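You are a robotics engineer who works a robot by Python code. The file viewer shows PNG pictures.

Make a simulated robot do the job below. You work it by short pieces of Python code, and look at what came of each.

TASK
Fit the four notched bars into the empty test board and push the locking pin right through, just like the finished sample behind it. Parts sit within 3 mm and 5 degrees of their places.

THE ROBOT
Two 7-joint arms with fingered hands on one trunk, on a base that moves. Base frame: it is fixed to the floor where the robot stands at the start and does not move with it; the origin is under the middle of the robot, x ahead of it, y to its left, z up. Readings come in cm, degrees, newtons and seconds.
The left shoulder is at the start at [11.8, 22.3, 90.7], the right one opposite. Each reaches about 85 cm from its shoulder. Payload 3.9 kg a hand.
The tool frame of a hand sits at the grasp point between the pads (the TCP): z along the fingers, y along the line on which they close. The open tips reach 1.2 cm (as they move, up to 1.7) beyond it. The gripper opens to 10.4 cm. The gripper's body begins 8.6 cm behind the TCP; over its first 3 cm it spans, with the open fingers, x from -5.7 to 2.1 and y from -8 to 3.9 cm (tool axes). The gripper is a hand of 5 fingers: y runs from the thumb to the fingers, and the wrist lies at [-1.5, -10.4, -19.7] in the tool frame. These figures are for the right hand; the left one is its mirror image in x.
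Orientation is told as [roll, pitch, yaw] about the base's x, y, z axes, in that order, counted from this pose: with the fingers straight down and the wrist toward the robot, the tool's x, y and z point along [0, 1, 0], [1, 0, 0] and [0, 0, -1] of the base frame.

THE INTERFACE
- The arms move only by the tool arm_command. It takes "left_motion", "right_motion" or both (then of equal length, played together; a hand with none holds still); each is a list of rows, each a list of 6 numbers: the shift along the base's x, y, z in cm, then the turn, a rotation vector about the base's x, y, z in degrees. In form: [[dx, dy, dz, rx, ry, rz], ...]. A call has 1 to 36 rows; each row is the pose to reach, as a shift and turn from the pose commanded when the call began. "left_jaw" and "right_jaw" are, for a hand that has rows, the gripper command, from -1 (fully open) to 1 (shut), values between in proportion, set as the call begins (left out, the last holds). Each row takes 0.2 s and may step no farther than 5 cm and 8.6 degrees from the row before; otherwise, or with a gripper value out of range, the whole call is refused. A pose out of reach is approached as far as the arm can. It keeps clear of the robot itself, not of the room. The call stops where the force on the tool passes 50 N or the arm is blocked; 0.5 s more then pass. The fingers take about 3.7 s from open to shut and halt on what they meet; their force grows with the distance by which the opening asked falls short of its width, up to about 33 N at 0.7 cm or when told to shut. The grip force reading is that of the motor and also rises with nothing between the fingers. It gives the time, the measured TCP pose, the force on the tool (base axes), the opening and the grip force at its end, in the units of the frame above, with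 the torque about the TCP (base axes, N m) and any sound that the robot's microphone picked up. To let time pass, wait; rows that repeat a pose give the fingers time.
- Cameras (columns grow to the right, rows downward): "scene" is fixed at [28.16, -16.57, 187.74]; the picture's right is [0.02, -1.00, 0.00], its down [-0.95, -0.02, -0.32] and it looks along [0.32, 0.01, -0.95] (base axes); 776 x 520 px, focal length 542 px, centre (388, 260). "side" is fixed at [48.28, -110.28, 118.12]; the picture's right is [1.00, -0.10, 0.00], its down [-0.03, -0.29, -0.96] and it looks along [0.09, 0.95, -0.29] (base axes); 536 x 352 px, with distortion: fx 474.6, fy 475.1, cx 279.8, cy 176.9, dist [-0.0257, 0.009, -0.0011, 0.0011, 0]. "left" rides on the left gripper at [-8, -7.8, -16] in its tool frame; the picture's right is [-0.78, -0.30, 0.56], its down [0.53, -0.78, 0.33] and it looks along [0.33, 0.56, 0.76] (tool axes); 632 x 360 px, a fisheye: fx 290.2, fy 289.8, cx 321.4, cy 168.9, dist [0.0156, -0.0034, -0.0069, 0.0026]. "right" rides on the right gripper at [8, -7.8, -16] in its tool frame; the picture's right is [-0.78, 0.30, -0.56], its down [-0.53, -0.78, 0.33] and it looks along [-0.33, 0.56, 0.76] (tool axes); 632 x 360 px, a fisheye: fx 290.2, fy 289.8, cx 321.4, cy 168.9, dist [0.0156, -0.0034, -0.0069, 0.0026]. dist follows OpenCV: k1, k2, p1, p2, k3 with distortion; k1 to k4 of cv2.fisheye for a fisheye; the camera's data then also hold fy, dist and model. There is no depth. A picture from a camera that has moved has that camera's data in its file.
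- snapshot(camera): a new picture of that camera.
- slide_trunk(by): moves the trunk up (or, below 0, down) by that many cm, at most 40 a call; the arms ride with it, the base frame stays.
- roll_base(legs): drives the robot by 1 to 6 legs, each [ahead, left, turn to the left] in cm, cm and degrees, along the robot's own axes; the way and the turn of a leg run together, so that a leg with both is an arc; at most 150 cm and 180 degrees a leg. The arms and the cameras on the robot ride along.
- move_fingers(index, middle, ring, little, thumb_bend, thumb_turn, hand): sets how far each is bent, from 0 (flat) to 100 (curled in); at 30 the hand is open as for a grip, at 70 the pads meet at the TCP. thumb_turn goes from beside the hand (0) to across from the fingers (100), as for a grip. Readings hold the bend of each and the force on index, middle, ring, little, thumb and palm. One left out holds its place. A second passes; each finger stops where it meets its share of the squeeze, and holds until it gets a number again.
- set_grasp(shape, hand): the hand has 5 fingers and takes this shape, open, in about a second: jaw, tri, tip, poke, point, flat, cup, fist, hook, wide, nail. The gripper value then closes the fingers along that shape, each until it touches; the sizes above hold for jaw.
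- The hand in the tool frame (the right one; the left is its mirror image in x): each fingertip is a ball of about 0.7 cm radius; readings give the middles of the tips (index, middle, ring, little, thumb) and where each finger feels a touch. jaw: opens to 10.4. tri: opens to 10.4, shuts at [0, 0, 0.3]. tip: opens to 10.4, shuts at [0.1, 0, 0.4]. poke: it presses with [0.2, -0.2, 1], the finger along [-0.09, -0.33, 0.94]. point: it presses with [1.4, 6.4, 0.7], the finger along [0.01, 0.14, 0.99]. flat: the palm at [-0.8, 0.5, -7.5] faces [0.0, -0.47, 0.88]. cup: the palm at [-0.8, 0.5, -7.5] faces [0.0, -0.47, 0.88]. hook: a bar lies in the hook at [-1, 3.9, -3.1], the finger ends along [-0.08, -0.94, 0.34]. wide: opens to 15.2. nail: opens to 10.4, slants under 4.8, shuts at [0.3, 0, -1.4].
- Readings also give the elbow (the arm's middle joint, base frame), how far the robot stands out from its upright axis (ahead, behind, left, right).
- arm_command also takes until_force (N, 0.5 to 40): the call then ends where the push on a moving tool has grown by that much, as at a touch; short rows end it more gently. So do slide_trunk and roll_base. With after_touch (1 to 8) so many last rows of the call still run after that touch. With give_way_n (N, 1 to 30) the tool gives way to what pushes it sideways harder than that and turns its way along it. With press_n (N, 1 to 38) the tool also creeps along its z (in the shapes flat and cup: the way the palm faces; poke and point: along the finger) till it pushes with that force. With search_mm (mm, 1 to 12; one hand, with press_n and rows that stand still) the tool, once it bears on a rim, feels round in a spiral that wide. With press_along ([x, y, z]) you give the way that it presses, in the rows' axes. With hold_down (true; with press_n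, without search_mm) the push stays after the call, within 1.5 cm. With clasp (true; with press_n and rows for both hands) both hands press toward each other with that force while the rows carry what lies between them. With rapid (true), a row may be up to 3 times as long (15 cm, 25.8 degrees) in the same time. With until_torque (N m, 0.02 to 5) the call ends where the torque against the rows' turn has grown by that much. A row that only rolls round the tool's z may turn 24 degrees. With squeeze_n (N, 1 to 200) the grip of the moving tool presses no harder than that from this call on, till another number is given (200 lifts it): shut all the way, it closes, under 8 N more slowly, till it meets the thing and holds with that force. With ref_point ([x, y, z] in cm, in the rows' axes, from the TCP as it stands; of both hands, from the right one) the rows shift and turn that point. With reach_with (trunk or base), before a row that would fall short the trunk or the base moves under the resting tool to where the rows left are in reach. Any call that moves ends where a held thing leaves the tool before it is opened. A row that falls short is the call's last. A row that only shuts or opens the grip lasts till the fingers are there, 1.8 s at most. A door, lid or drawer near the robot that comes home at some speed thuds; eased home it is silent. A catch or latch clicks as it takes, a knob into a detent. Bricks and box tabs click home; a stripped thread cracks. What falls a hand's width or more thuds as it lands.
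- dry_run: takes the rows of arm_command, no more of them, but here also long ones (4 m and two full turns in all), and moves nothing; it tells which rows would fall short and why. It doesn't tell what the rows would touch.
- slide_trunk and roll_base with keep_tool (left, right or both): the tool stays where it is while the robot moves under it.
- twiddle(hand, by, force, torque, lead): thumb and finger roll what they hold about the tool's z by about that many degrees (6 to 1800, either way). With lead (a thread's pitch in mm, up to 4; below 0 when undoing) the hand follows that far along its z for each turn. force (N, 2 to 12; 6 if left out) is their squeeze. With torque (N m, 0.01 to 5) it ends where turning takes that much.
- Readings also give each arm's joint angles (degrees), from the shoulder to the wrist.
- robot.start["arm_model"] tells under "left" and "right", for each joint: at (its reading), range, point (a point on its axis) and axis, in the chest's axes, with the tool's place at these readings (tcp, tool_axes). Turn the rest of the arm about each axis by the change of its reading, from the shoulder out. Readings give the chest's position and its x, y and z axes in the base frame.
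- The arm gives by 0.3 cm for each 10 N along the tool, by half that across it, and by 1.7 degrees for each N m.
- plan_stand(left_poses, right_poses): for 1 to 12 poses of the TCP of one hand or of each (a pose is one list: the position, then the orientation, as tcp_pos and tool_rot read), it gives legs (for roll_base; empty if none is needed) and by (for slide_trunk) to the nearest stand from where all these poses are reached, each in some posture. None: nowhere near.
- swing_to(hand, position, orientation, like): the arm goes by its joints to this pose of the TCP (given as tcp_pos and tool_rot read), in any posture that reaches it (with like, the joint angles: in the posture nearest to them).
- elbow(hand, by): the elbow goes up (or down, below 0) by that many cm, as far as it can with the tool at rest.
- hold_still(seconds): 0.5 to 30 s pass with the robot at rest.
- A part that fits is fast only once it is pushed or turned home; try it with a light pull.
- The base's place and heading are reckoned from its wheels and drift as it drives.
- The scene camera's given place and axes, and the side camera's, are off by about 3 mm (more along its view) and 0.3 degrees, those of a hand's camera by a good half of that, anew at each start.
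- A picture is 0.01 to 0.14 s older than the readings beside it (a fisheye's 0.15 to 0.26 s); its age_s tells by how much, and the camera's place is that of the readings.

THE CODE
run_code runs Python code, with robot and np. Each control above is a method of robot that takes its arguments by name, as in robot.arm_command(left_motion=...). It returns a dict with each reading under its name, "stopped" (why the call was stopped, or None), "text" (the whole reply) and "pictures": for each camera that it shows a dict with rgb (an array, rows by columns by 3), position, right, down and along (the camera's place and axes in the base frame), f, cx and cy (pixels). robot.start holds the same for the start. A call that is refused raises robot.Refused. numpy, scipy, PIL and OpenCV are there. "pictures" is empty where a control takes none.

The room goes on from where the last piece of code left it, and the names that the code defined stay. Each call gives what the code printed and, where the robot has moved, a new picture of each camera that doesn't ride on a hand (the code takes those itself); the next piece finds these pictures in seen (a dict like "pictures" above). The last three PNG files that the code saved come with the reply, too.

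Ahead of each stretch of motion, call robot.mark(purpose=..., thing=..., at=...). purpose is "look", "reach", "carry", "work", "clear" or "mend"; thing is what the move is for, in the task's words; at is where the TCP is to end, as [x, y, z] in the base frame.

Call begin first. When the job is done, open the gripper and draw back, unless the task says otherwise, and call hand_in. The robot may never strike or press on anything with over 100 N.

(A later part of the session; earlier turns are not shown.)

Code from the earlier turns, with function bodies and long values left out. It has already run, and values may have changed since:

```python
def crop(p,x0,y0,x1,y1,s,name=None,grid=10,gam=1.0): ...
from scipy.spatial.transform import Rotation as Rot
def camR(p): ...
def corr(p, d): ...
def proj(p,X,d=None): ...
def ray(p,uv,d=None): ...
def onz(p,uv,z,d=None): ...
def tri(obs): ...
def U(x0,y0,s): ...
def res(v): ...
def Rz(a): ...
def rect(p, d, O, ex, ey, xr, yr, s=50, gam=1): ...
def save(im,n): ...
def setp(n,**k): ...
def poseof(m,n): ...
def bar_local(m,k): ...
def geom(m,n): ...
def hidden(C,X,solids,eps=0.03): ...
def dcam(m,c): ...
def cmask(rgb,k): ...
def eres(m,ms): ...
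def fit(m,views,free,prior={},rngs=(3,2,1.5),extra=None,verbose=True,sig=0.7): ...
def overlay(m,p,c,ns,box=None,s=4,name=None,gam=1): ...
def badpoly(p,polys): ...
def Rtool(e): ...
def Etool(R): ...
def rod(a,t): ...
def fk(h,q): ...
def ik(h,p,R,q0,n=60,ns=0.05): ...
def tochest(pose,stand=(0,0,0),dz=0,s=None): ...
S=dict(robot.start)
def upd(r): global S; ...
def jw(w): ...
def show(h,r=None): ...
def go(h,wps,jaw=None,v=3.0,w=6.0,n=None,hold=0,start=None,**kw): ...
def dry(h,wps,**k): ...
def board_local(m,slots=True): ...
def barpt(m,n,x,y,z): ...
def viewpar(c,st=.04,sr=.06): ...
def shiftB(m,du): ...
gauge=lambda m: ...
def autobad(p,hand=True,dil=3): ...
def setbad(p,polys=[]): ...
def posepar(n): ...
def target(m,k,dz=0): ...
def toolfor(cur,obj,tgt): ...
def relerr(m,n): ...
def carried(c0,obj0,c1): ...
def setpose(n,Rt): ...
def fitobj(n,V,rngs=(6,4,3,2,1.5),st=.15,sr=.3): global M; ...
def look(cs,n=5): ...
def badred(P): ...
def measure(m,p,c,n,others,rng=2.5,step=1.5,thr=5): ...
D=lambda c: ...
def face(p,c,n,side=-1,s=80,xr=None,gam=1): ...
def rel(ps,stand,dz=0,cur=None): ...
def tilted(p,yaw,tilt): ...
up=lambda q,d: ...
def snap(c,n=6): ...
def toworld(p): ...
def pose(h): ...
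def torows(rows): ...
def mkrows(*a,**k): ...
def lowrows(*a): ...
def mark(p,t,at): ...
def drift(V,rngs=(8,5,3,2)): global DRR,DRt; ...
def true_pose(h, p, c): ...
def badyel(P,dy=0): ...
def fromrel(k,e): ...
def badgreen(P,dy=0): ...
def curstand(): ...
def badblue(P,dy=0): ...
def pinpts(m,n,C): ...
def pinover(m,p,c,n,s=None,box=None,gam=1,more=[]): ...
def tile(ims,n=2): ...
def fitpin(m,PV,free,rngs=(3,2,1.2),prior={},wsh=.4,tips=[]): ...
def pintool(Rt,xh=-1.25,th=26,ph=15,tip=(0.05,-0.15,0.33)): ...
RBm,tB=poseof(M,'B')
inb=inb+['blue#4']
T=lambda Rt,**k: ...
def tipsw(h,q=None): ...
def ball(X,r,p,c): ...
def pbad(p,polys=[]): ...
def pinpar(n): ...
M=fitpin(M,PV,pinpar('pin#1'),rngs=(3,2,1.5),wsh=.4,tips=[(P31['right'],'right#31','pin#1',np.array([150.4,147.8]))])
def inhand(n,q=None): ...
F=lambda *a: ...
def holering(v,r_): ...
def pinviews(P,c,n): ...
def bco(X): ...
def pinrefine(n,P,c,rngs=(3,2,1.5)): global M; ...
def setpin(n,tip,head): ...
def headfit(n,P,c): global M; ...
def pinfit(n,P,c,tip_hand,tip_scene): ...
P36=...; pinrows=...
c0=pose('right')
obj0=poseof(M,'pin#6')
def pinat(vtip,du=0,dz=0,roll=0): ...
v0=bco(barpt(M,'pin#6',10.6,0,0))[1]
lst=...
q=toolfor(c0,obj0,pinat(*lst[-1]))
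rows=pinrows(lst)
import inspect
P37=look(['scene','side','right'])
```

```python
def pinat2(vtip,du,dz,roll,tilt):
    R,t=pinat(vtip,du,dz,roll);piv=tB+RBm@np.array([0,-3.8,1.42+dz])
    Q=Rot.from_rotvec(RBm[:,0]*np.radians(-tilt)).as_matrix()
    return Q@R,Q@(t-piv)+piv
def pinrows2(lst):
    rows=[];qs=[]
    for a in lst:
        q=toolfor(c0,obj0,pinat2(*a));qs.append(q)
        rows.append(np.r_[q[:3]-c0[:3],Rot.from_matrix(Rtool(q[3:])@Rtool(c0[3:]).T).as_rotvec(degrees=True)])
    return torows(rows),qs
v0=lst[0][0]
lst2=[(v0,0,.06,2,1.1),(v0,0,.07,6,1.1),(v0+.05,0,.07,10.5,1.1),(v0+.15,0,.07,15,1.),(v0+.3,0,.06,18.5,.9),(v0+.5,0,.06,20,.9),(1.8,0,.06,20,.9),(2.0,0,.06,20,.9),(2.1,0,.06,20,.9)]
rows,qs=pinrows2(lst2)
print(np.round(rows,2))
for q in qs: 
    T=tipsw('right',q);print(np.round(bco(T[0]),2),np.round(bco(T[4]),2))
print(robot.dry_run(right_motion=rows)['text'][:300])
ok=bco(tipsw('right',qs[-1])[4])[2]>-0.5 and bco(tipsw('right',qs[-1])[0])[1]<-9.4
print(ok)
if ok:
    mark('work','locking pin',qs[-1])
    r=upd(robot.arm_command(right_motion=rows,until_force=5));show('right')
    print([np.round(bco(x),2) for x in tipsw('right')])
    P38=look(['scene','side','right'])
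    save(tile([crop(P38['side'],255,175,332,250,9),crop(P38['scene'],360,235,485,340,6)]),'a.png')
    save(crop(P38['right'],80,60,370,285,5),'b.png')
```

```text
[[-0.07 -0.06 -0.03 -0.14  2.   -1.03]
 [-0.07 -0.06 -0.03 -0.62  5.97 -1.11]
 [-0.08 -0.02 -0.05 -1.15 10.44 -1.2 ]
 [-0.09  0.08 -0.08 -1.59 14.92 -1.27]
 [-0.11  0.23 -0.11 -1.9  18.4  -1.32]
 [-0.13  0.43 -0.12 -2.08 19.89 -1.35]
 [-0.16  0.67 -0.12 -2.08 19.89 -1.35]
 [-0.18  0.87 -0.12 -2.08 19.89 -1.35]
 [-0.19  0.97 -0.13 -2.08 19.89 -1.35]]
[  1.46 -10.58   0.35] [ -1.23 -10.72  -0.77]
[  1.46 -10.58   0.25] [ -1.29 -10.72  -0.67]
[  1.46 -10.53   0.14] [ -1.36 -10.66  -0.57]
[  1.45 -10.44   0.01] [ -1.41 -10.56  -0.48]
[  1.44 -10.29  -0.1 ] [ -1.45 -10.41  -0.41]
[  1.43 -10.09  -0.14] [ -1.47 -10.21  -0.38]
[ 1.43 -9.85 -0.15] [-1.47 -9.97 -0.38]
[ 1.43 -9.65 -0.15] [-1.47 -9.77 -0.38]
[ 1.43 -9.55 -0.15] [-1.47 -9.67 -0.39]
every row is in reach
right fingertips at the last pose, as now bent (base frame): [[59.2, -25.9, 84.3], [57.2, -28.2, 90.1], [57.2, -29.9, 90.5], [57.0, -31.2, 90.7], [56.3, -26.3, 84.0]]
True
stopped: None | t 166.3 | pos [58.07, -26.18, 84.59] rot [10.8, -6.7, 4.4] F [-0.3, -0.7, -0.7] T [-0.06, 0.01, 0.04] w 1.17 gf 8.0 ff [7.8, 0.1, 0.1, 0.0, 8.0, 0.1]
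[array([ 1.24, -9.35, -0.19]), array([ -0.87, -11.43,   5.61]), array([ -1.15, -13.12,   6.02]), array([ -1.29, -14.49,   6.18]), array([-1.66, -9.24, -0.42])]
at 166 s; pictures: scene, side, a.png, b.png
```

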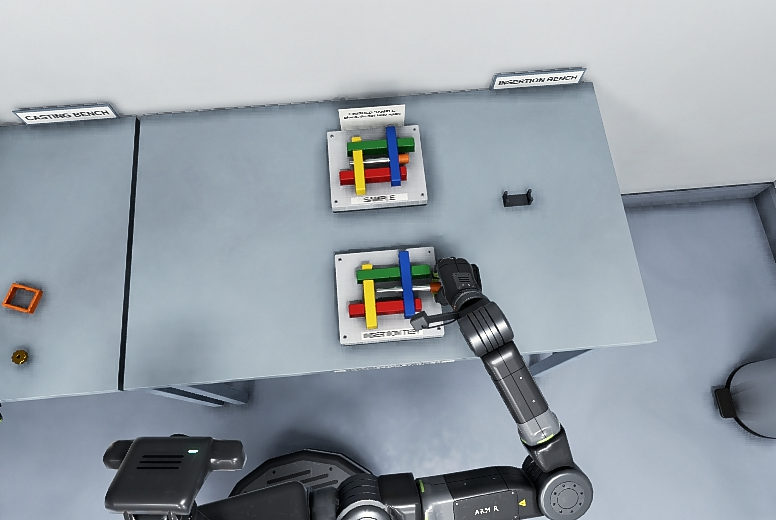

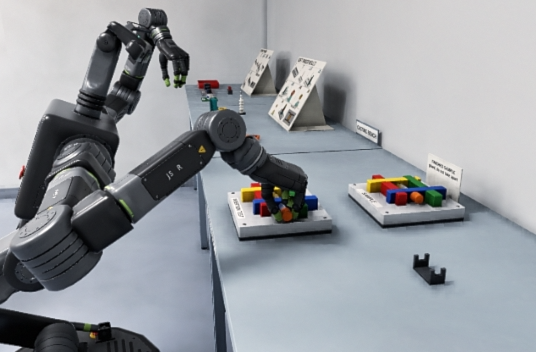

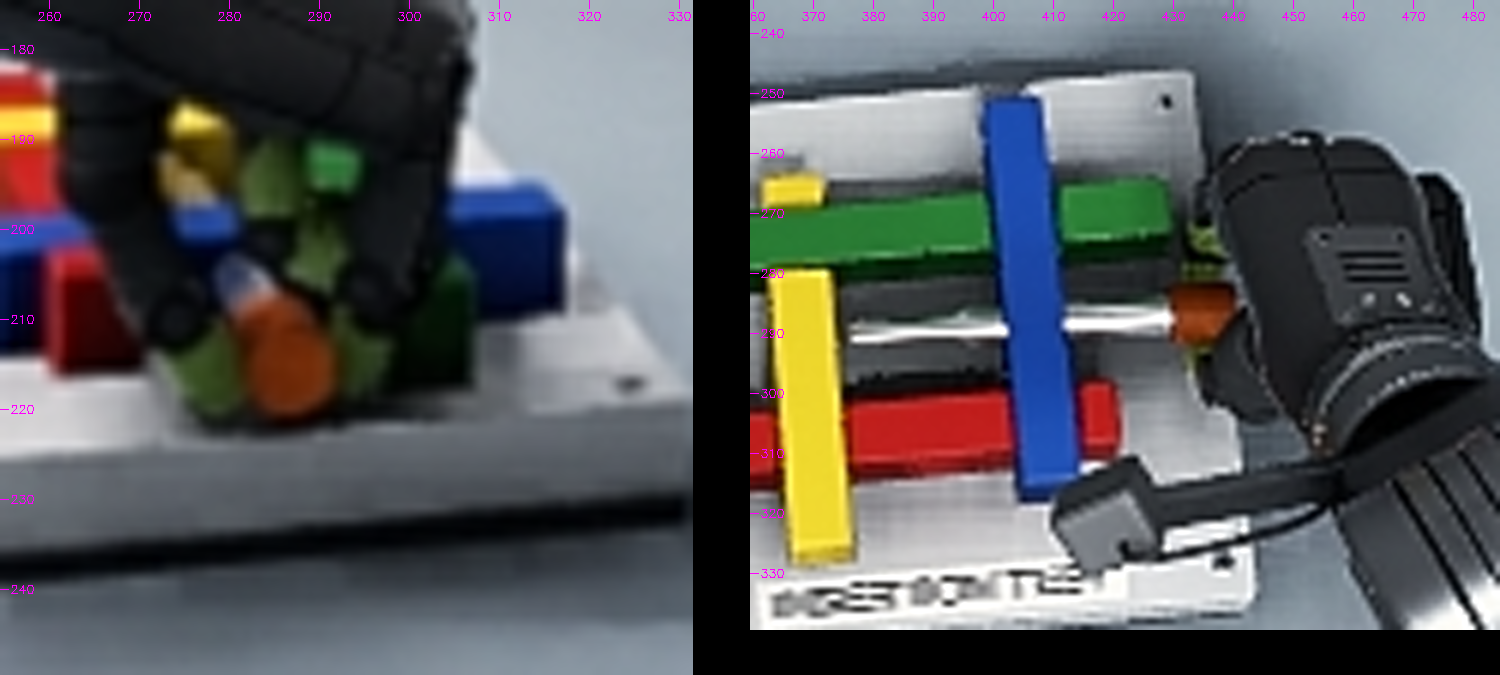

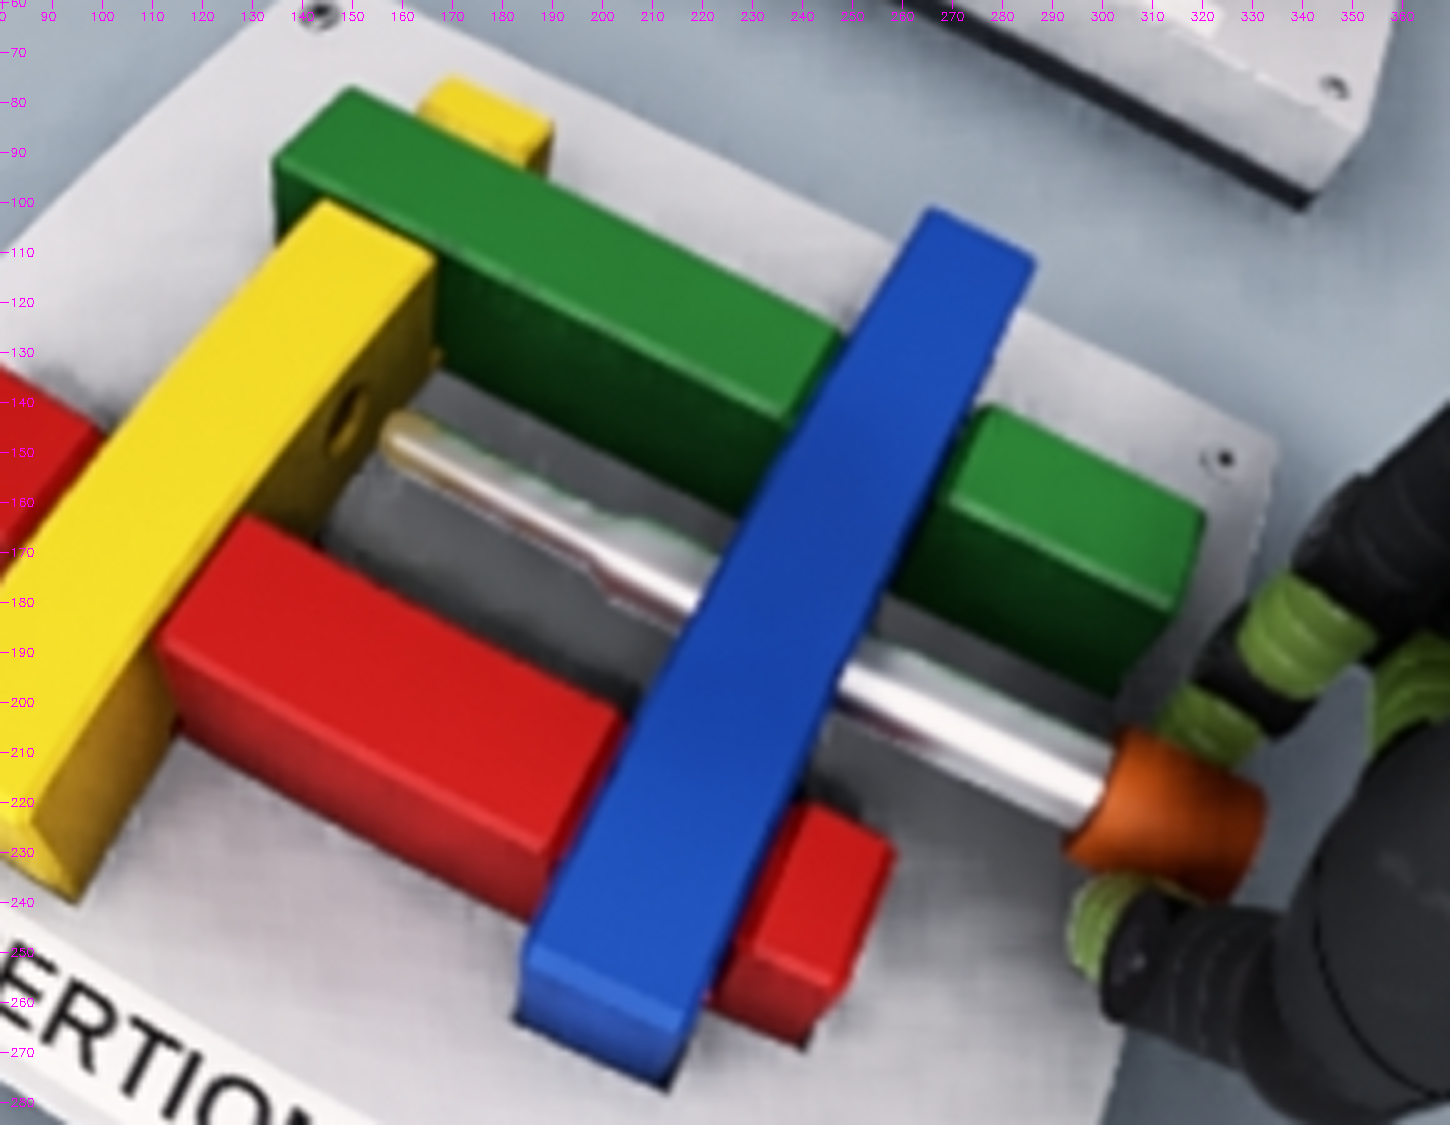

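```python
q=pose('right')
Rp=Rtool(q[3:])
def pushq(u,v,z,R=None,pt=(0.1,0,0.4)):
    R=Rp if R is None else R
    return np.r_[tB+RBm@np.array([u,v,z+1.42])-R@np.array(pt),Etool(R)]
print(np.round(bco(q[:3]),2),np.round(bco(q[:3]+Rp@np.array([.1,0,.4])),2),S['right_fingertips'])
qb=pushq(-0.05,-11.8,-0.1)
d=qb[:3]-q[:3];print(np.round(RBm.T@d,2))
rows=[[0]*6]+[list(np.r_[d*f,0,0,0]) for f in (.15,.55,.9,1)]
rows=[[float(x) for x in r] for r in rows]
mark('reach','locking pin',qb)
r=upd(robot.arm_command(right_motion=rows,right_jaw=jw(2.9)));show('right')
print([np.round(bco(x),2) for x in tipsw('right')])
P39=look(['scene','side','right'])
save(tile([crop(P39['side'],255,175,332,250,9),crop(P39['scene'],360,235,485,340,6)]),'a.png')
save(crop(P39['right'],80,50,370,275,5),'b.png')
```

```text
[ 0.12 -9.5   0.06] [ 0.17 -9.33 -0.32] [[0.11, 1.08, 0.4], [-0.88, -0.27, -5.89], [-2.46, -0.45, -6.64], [-3.78, -0.52, -7.06], [0.14, -1.83, 0.3]]
[-0.22 -2.47  0.22]
stopped: None | t 168.9 | pos [58.07, -28.75, 84.67] rot [10.8, -6.7, 4.3] F [0.0, -0.2, 0.2] T [0.03, -0.01, 0.0] w 2.98 gf 0.1 ff [0.0, 0.0, 0.0, 0.1, 0.0, 0.1]
[array([  2.03, -12.02,   0.01]), array([ -1.12, -13.81,   4.49]), array([ -1.45, -15.48,   4.94]), array([ -1.94, -16.66,   5.46]), array([ -2.32, -11.93,  -0.41])]
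at 169 s; pictures: scene, side, a.png, b.png
```

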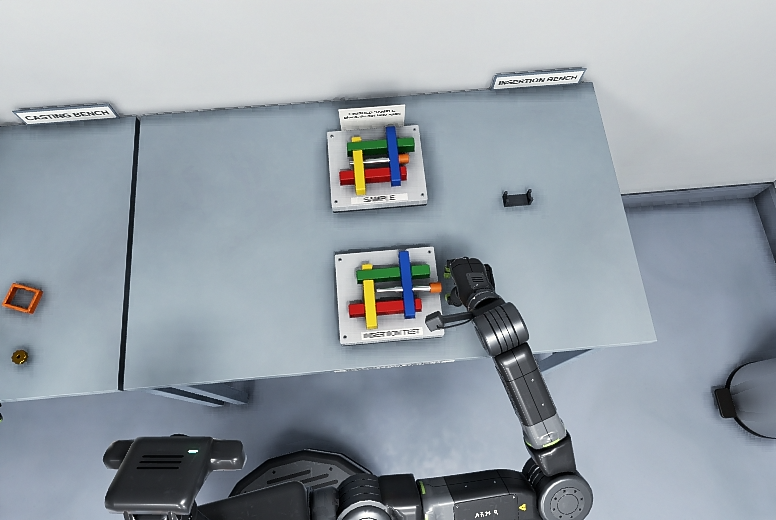

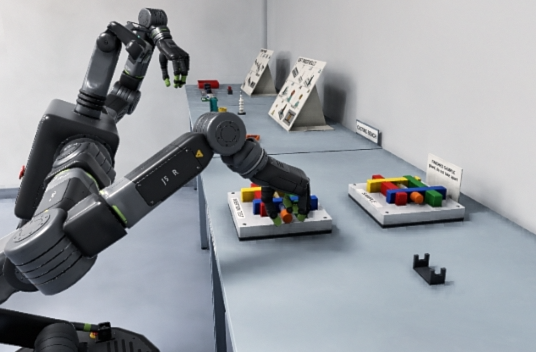

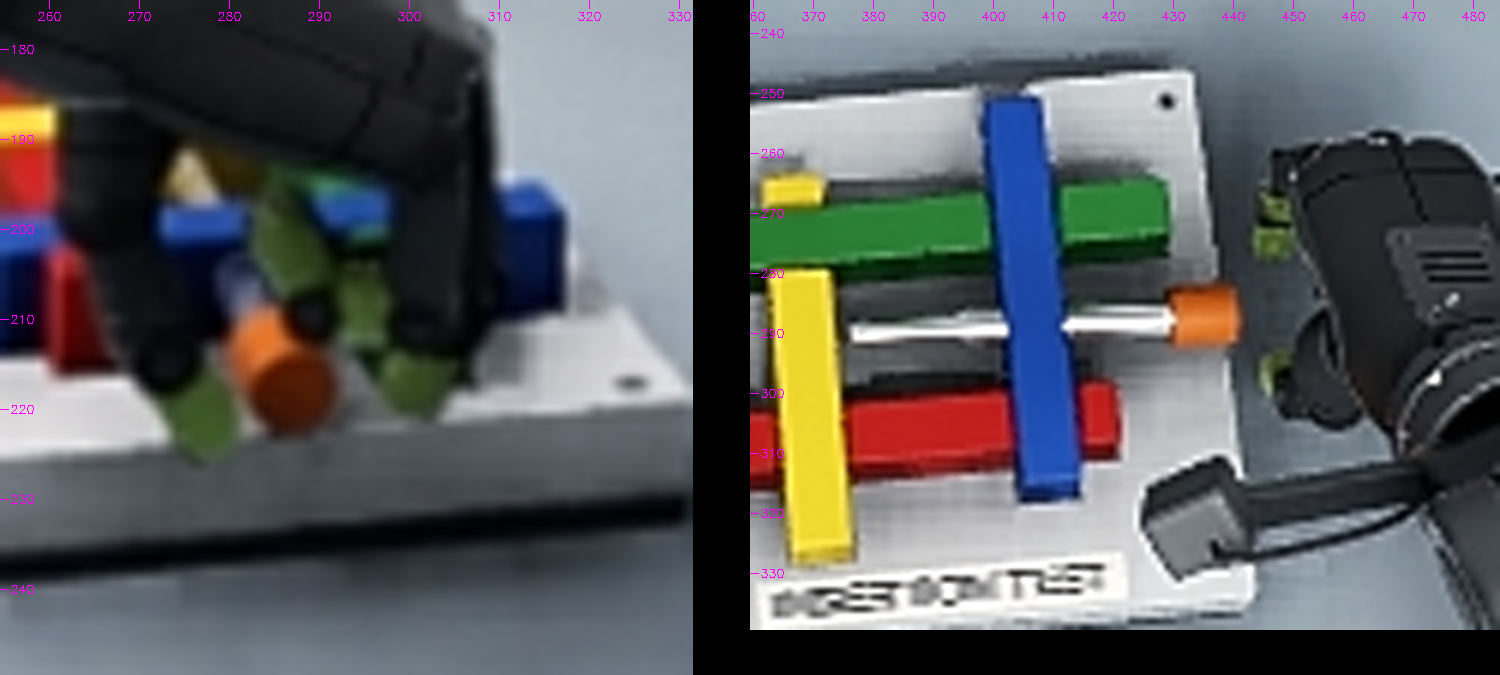

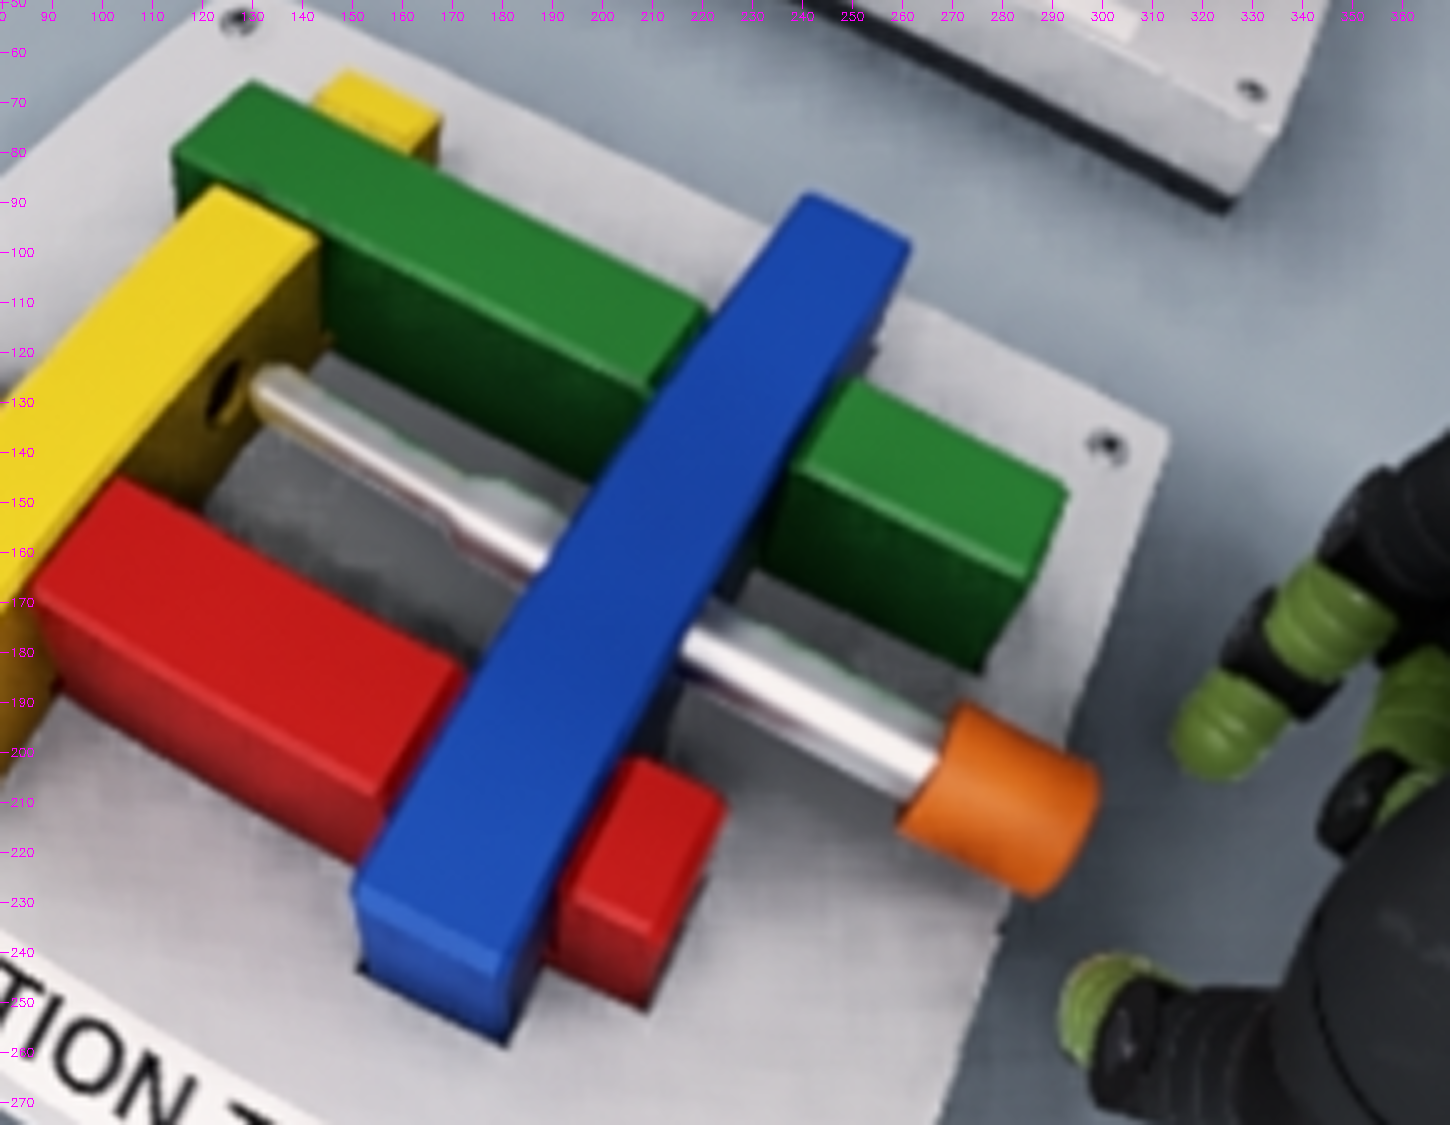

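```python
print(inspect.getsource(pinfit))
pinfit('pin#7',P39,'right#39',(129.7,125.3),(376.0,290.0))
pinviews(P39,'right#39','pin#7')
```

```text
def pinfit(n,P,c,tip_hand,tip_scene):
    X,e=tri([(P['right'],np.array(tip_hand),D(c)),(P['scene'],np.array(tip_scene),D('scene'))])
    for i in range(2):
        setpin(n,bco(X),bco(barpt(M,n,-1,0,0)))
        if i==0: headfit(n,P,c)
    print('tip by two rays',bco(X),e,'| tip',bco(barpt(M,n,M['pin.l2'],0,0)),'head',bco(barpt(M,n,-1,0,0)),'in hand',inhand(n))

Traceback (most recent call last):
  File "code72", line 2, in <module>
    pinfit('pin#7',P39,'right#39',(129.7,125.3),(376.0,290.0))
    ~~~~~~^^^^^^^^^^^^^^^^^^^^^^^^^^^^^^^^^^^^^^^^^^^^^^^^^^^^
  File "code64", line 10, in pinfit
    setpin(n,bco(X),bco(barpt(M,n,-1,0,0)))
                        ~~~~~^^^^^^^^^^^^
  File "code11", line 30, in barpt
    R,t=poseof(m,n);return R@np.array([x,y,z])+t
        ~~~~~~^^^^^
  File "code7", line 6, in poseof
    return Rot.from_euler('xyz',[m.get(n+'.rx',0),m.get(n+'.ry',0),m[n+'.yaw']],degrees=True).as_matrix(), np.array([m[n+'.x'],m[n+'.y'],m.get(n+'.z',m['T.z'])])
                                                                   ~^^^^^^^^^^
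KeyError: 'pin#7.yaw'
at 169 s; pictures: none, as the robot has not moved
```

```python
for i in range(6): M['right#39.d%d'%i]=M['right#36.d%d'%i]
setbad(P39['right'],[[(128,118),(305,195),(300,235),(124,135)],[(288,236),(400,200),(400,360),(288,360)],[(310,190),(350,130),(420,130),(420,240),(320,220)]])
fitobj(None,[(P39['right'],'right#39',inb)])
print([round(M['right#39.d%d'%i],2) for i in range(6)])
setpin('pin#7',(0,2.2,.2),(0,-9.4,-.25))
pinfit('pin#7',P39,'right#39',(129.7,125.3),(376.0,290.0))
pinviews(P39,'right#39','pin#7')
```

```text
right#39.d0 0.073(0.018); right#39.d1 -0.164(0.024); right#39.d2 -0.119(0.013); right#39.d3 0.010(0.061); right#39.d4 -0.328(0.057); right#39.d5 -0.073(0.041)
[('right#39', 'B', 458, 0.14), ('right#39', 'red#6', 295, 0.24), ('right#39', 'yellow#4', 251, 0.29), ('right#39', 'green#4', 247, 0.17), ('right#39', 'blue#4', 215, 0.32)]
[np.float64(0.07), np.float64(-0.16), np.float64(-0.12), np.float64(0.01), np.float64(-0.33), np.float64(-0.07)]
pin#7.x 57.767(0.045); pin#7.y -25.022(0.016); pin#7.z 84.274(0.078)
tip by two rays [0.09 2.33 0.57] [array([ 0.3, -0.2]), array([-0.1,  0.1])] | tip [0.09 2.2  0.56] head [-0.02 -9.37 -0.33] in hand (array([ 3.55, -0.03,  1.07]), [0.994, -0.017, 0.109])
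at 169 s; pictures: a.png, b.png
```

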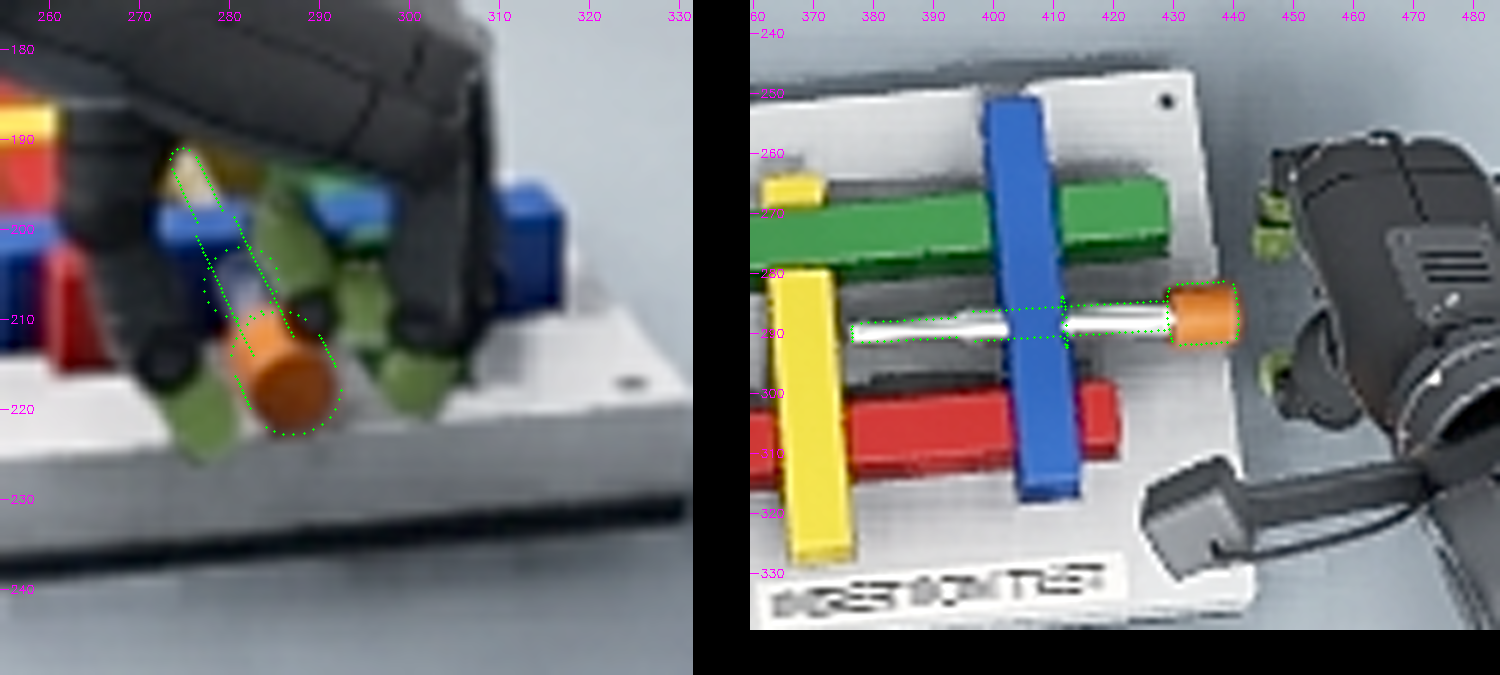

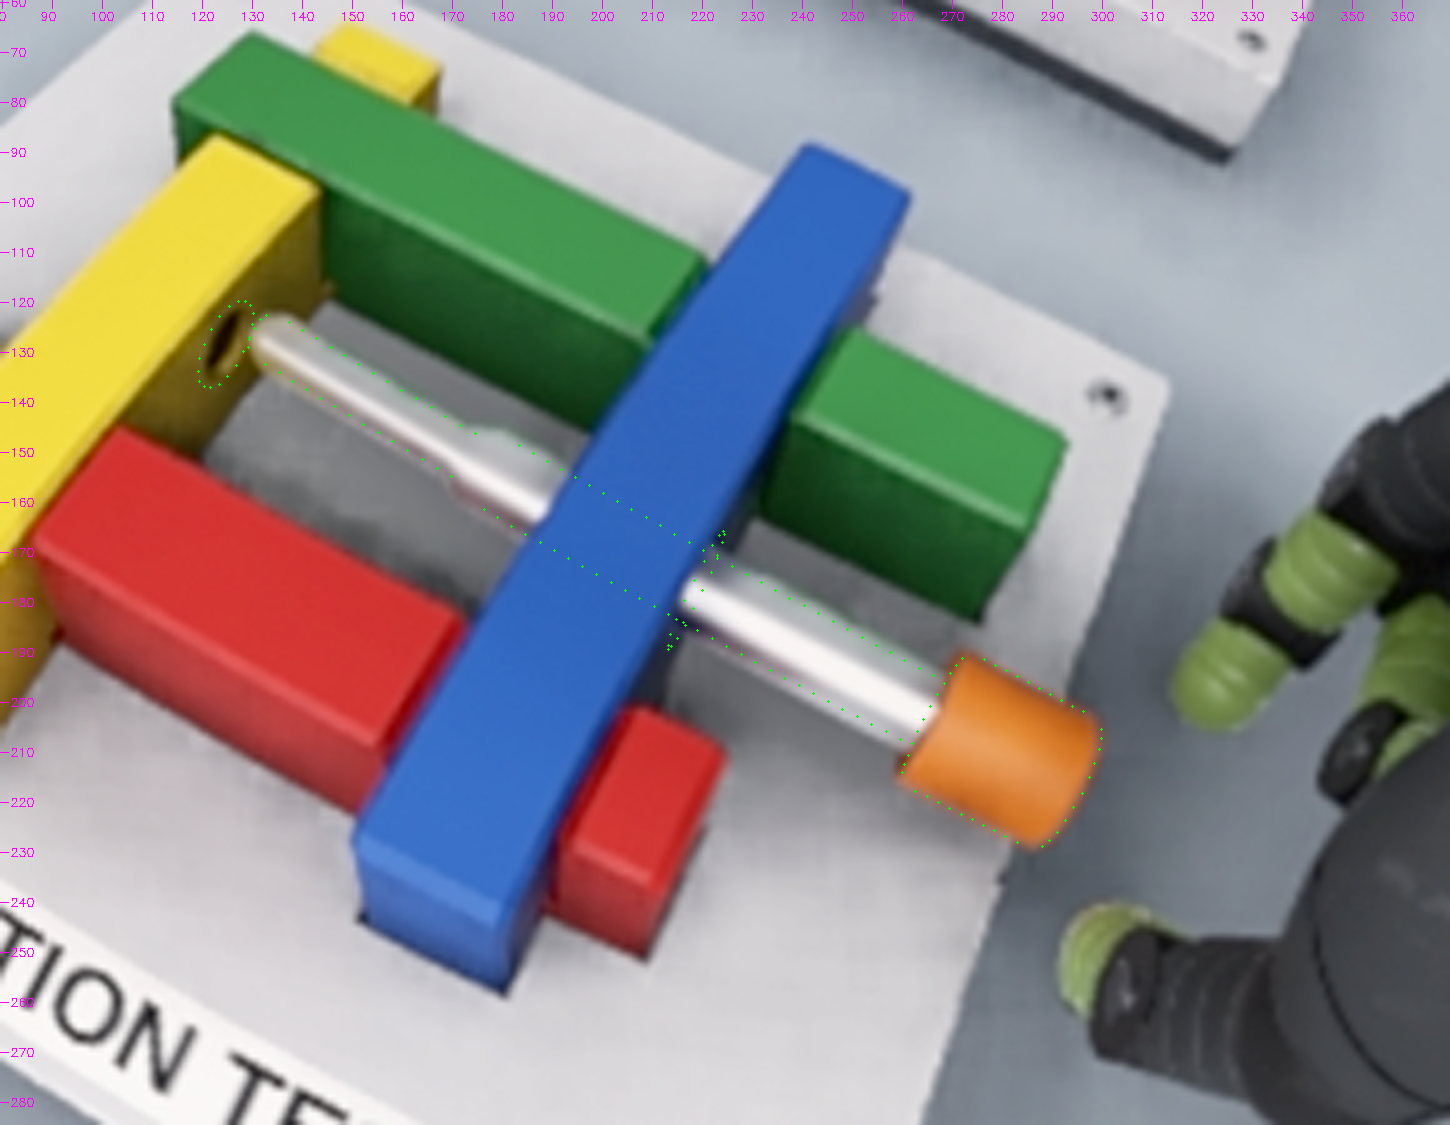

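```python
def mid(): 
    T=tipsw('right');return bco((T[0]+T[4])/2),bco(T[0]),bco(T[4])
def brow(du,dv,dz): return [float(x) for x in np.r_[RBm@np.array([du,dv,dz]),0,0,0]]
q=pose('right')
rows=[brow(.08*f,.62*f,0) for f in np.linspace(1/7,1,7)]
mark('reach','locking pin',q[:3]+np.array(rows[-1][:3]))
r=upd(robot.arm_command(right_motion=rows,right_jaw=1));show('right')
m,ti,tt=mid();print(np.round([m,ti,tt],2))
P40=look(['scene','side','right'])
save(tile([crop(P40['side'],255,175,332,250,9),crop(P40['scene'],360,235,485,340,6)]),'a.png')
save(crop(P40['right'],80,50,370,275,5),'b.png')
```

```text
stopped: None | t 171.6 | pos [58.21, -27.99, 84.83] rot [10.8, -6.7, 4.4] F [-0.8, 0.4, -0.2] T [0.02, -0.01, -0.02] w 0.0 gf 2.7 ff [0.1, 0.0, 0.1, 0.0, 0.1, 0.1]
[[  0.14 -11.16   0.  ]
 [  0.7  -11.11  -0.03]
 [ -0.43 -11.22   0.03]]
at 172 s; pictures: scene, side, a.png, b.png
```

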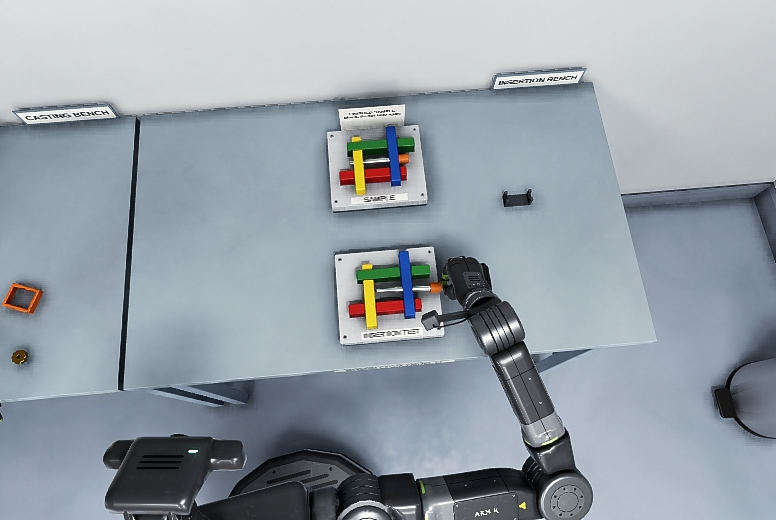

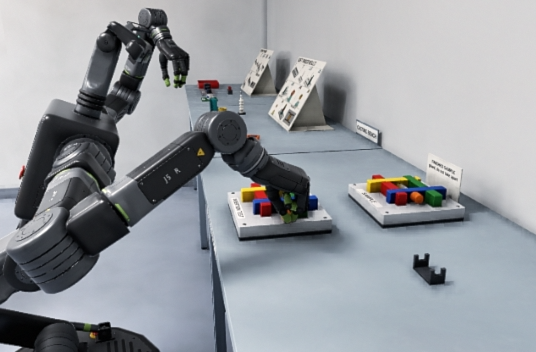

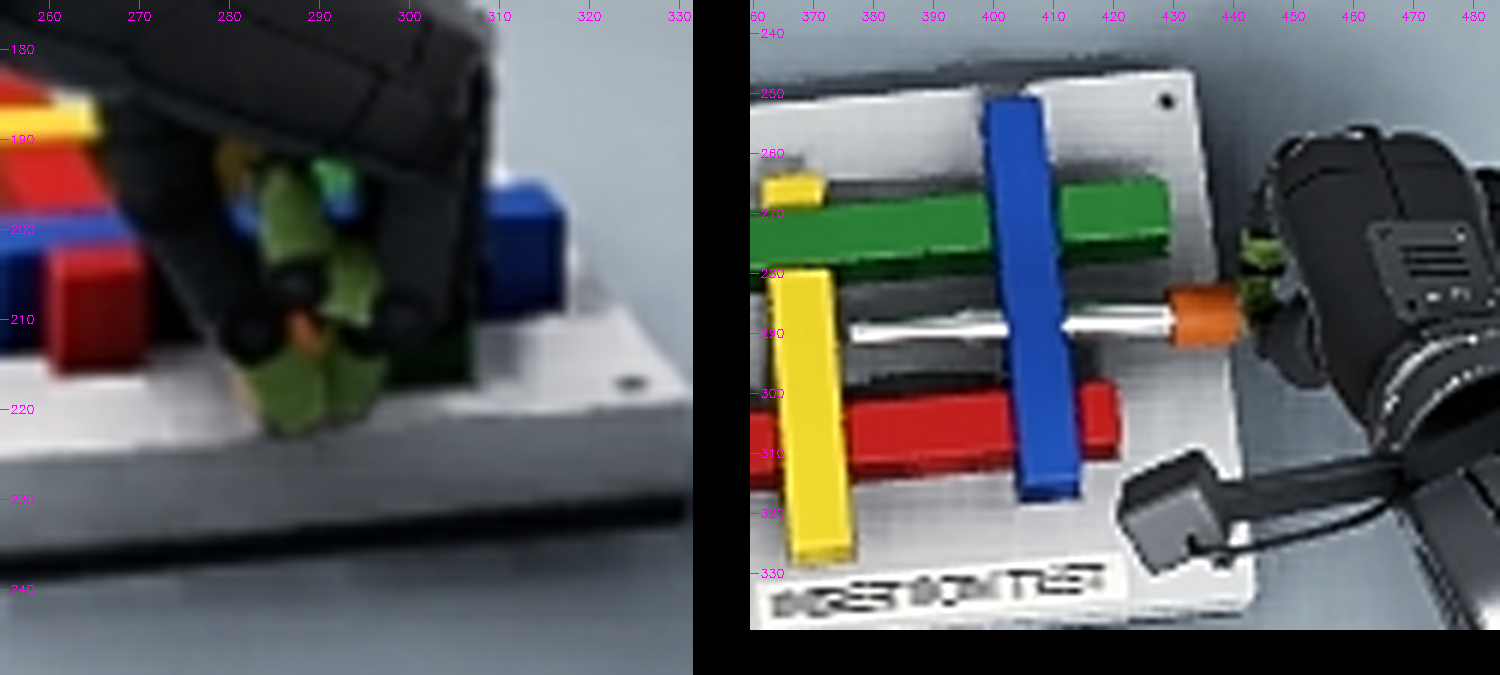

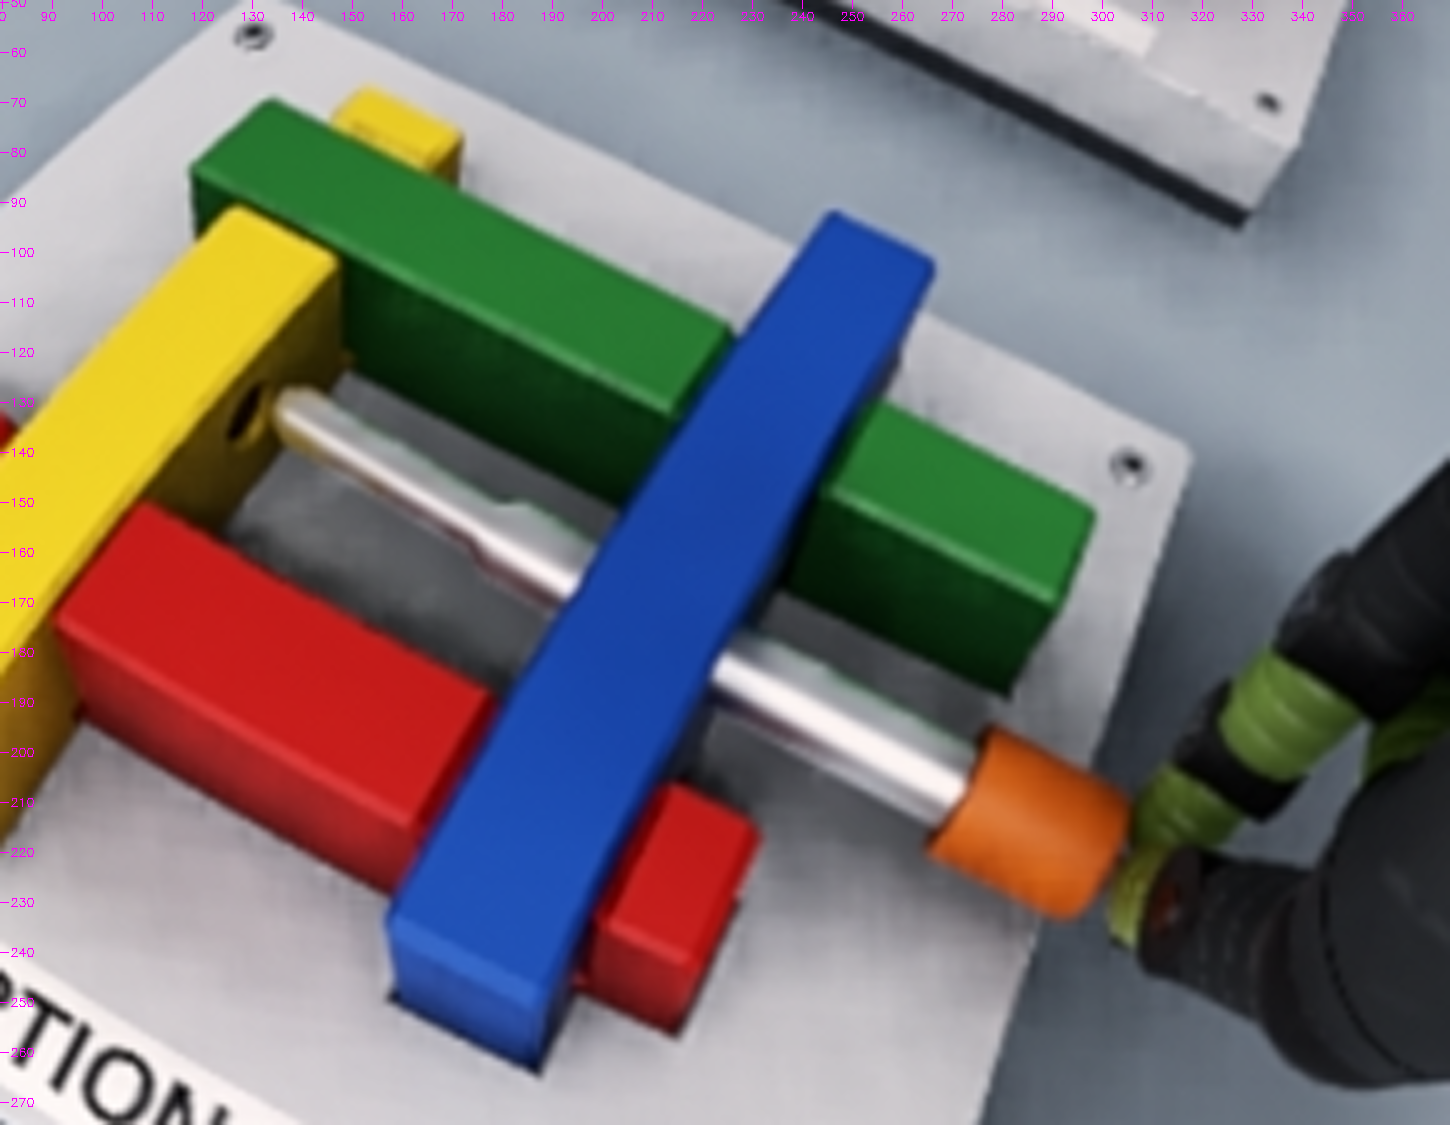

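```python
for i in range(6): M['right#40.d%d'%i]=M['right#39.d%d'%i]
for a,b in [((338,192),(444.5,277)),((316,213),(444.5,283.5))]:
    X,e=tri([(P40['right'],np.array(a),D('right#40')),(P40['scene'],np.array(b),D('scene'))]);print(np.round(bco(X),2),e)
T=tipsw('right')
for c,d in [('right','right#40'),('scene','scene'),('side','side')]: print(c,np.round(proj(P40[c],T,D(d)),1).tolist())
save(crop(P40['right'],250,110,440,290,7),'b.png')
save(crop(P40['scene'],415,250,475,310,16),'a.png')
```

```text
[  0.54 -10.93   3.97] [array([-0.5, -0.5]), array([0.2, 0.1])]
[  0.02 -10.91   1.58] [array([1.9, 1.9]), array([-0.8, -0.3])]
right [[312.7, 217.0], [381.2, 218.8], [407.5, 233.2], [426.5, 238.9], [310.6, 231.1]]
scene [[443.4, 282.1], [458.7, 281.5], [467.8, 282.2], [474.2, 281.5], [444.7, 287.4]]
side [[292.1, 217.5], [286.1, 194.7], [286.1, 196.2], [287.2, 196.5], [286.4, 217.9]]
at 172 s; pictures: b.png, a.png
```

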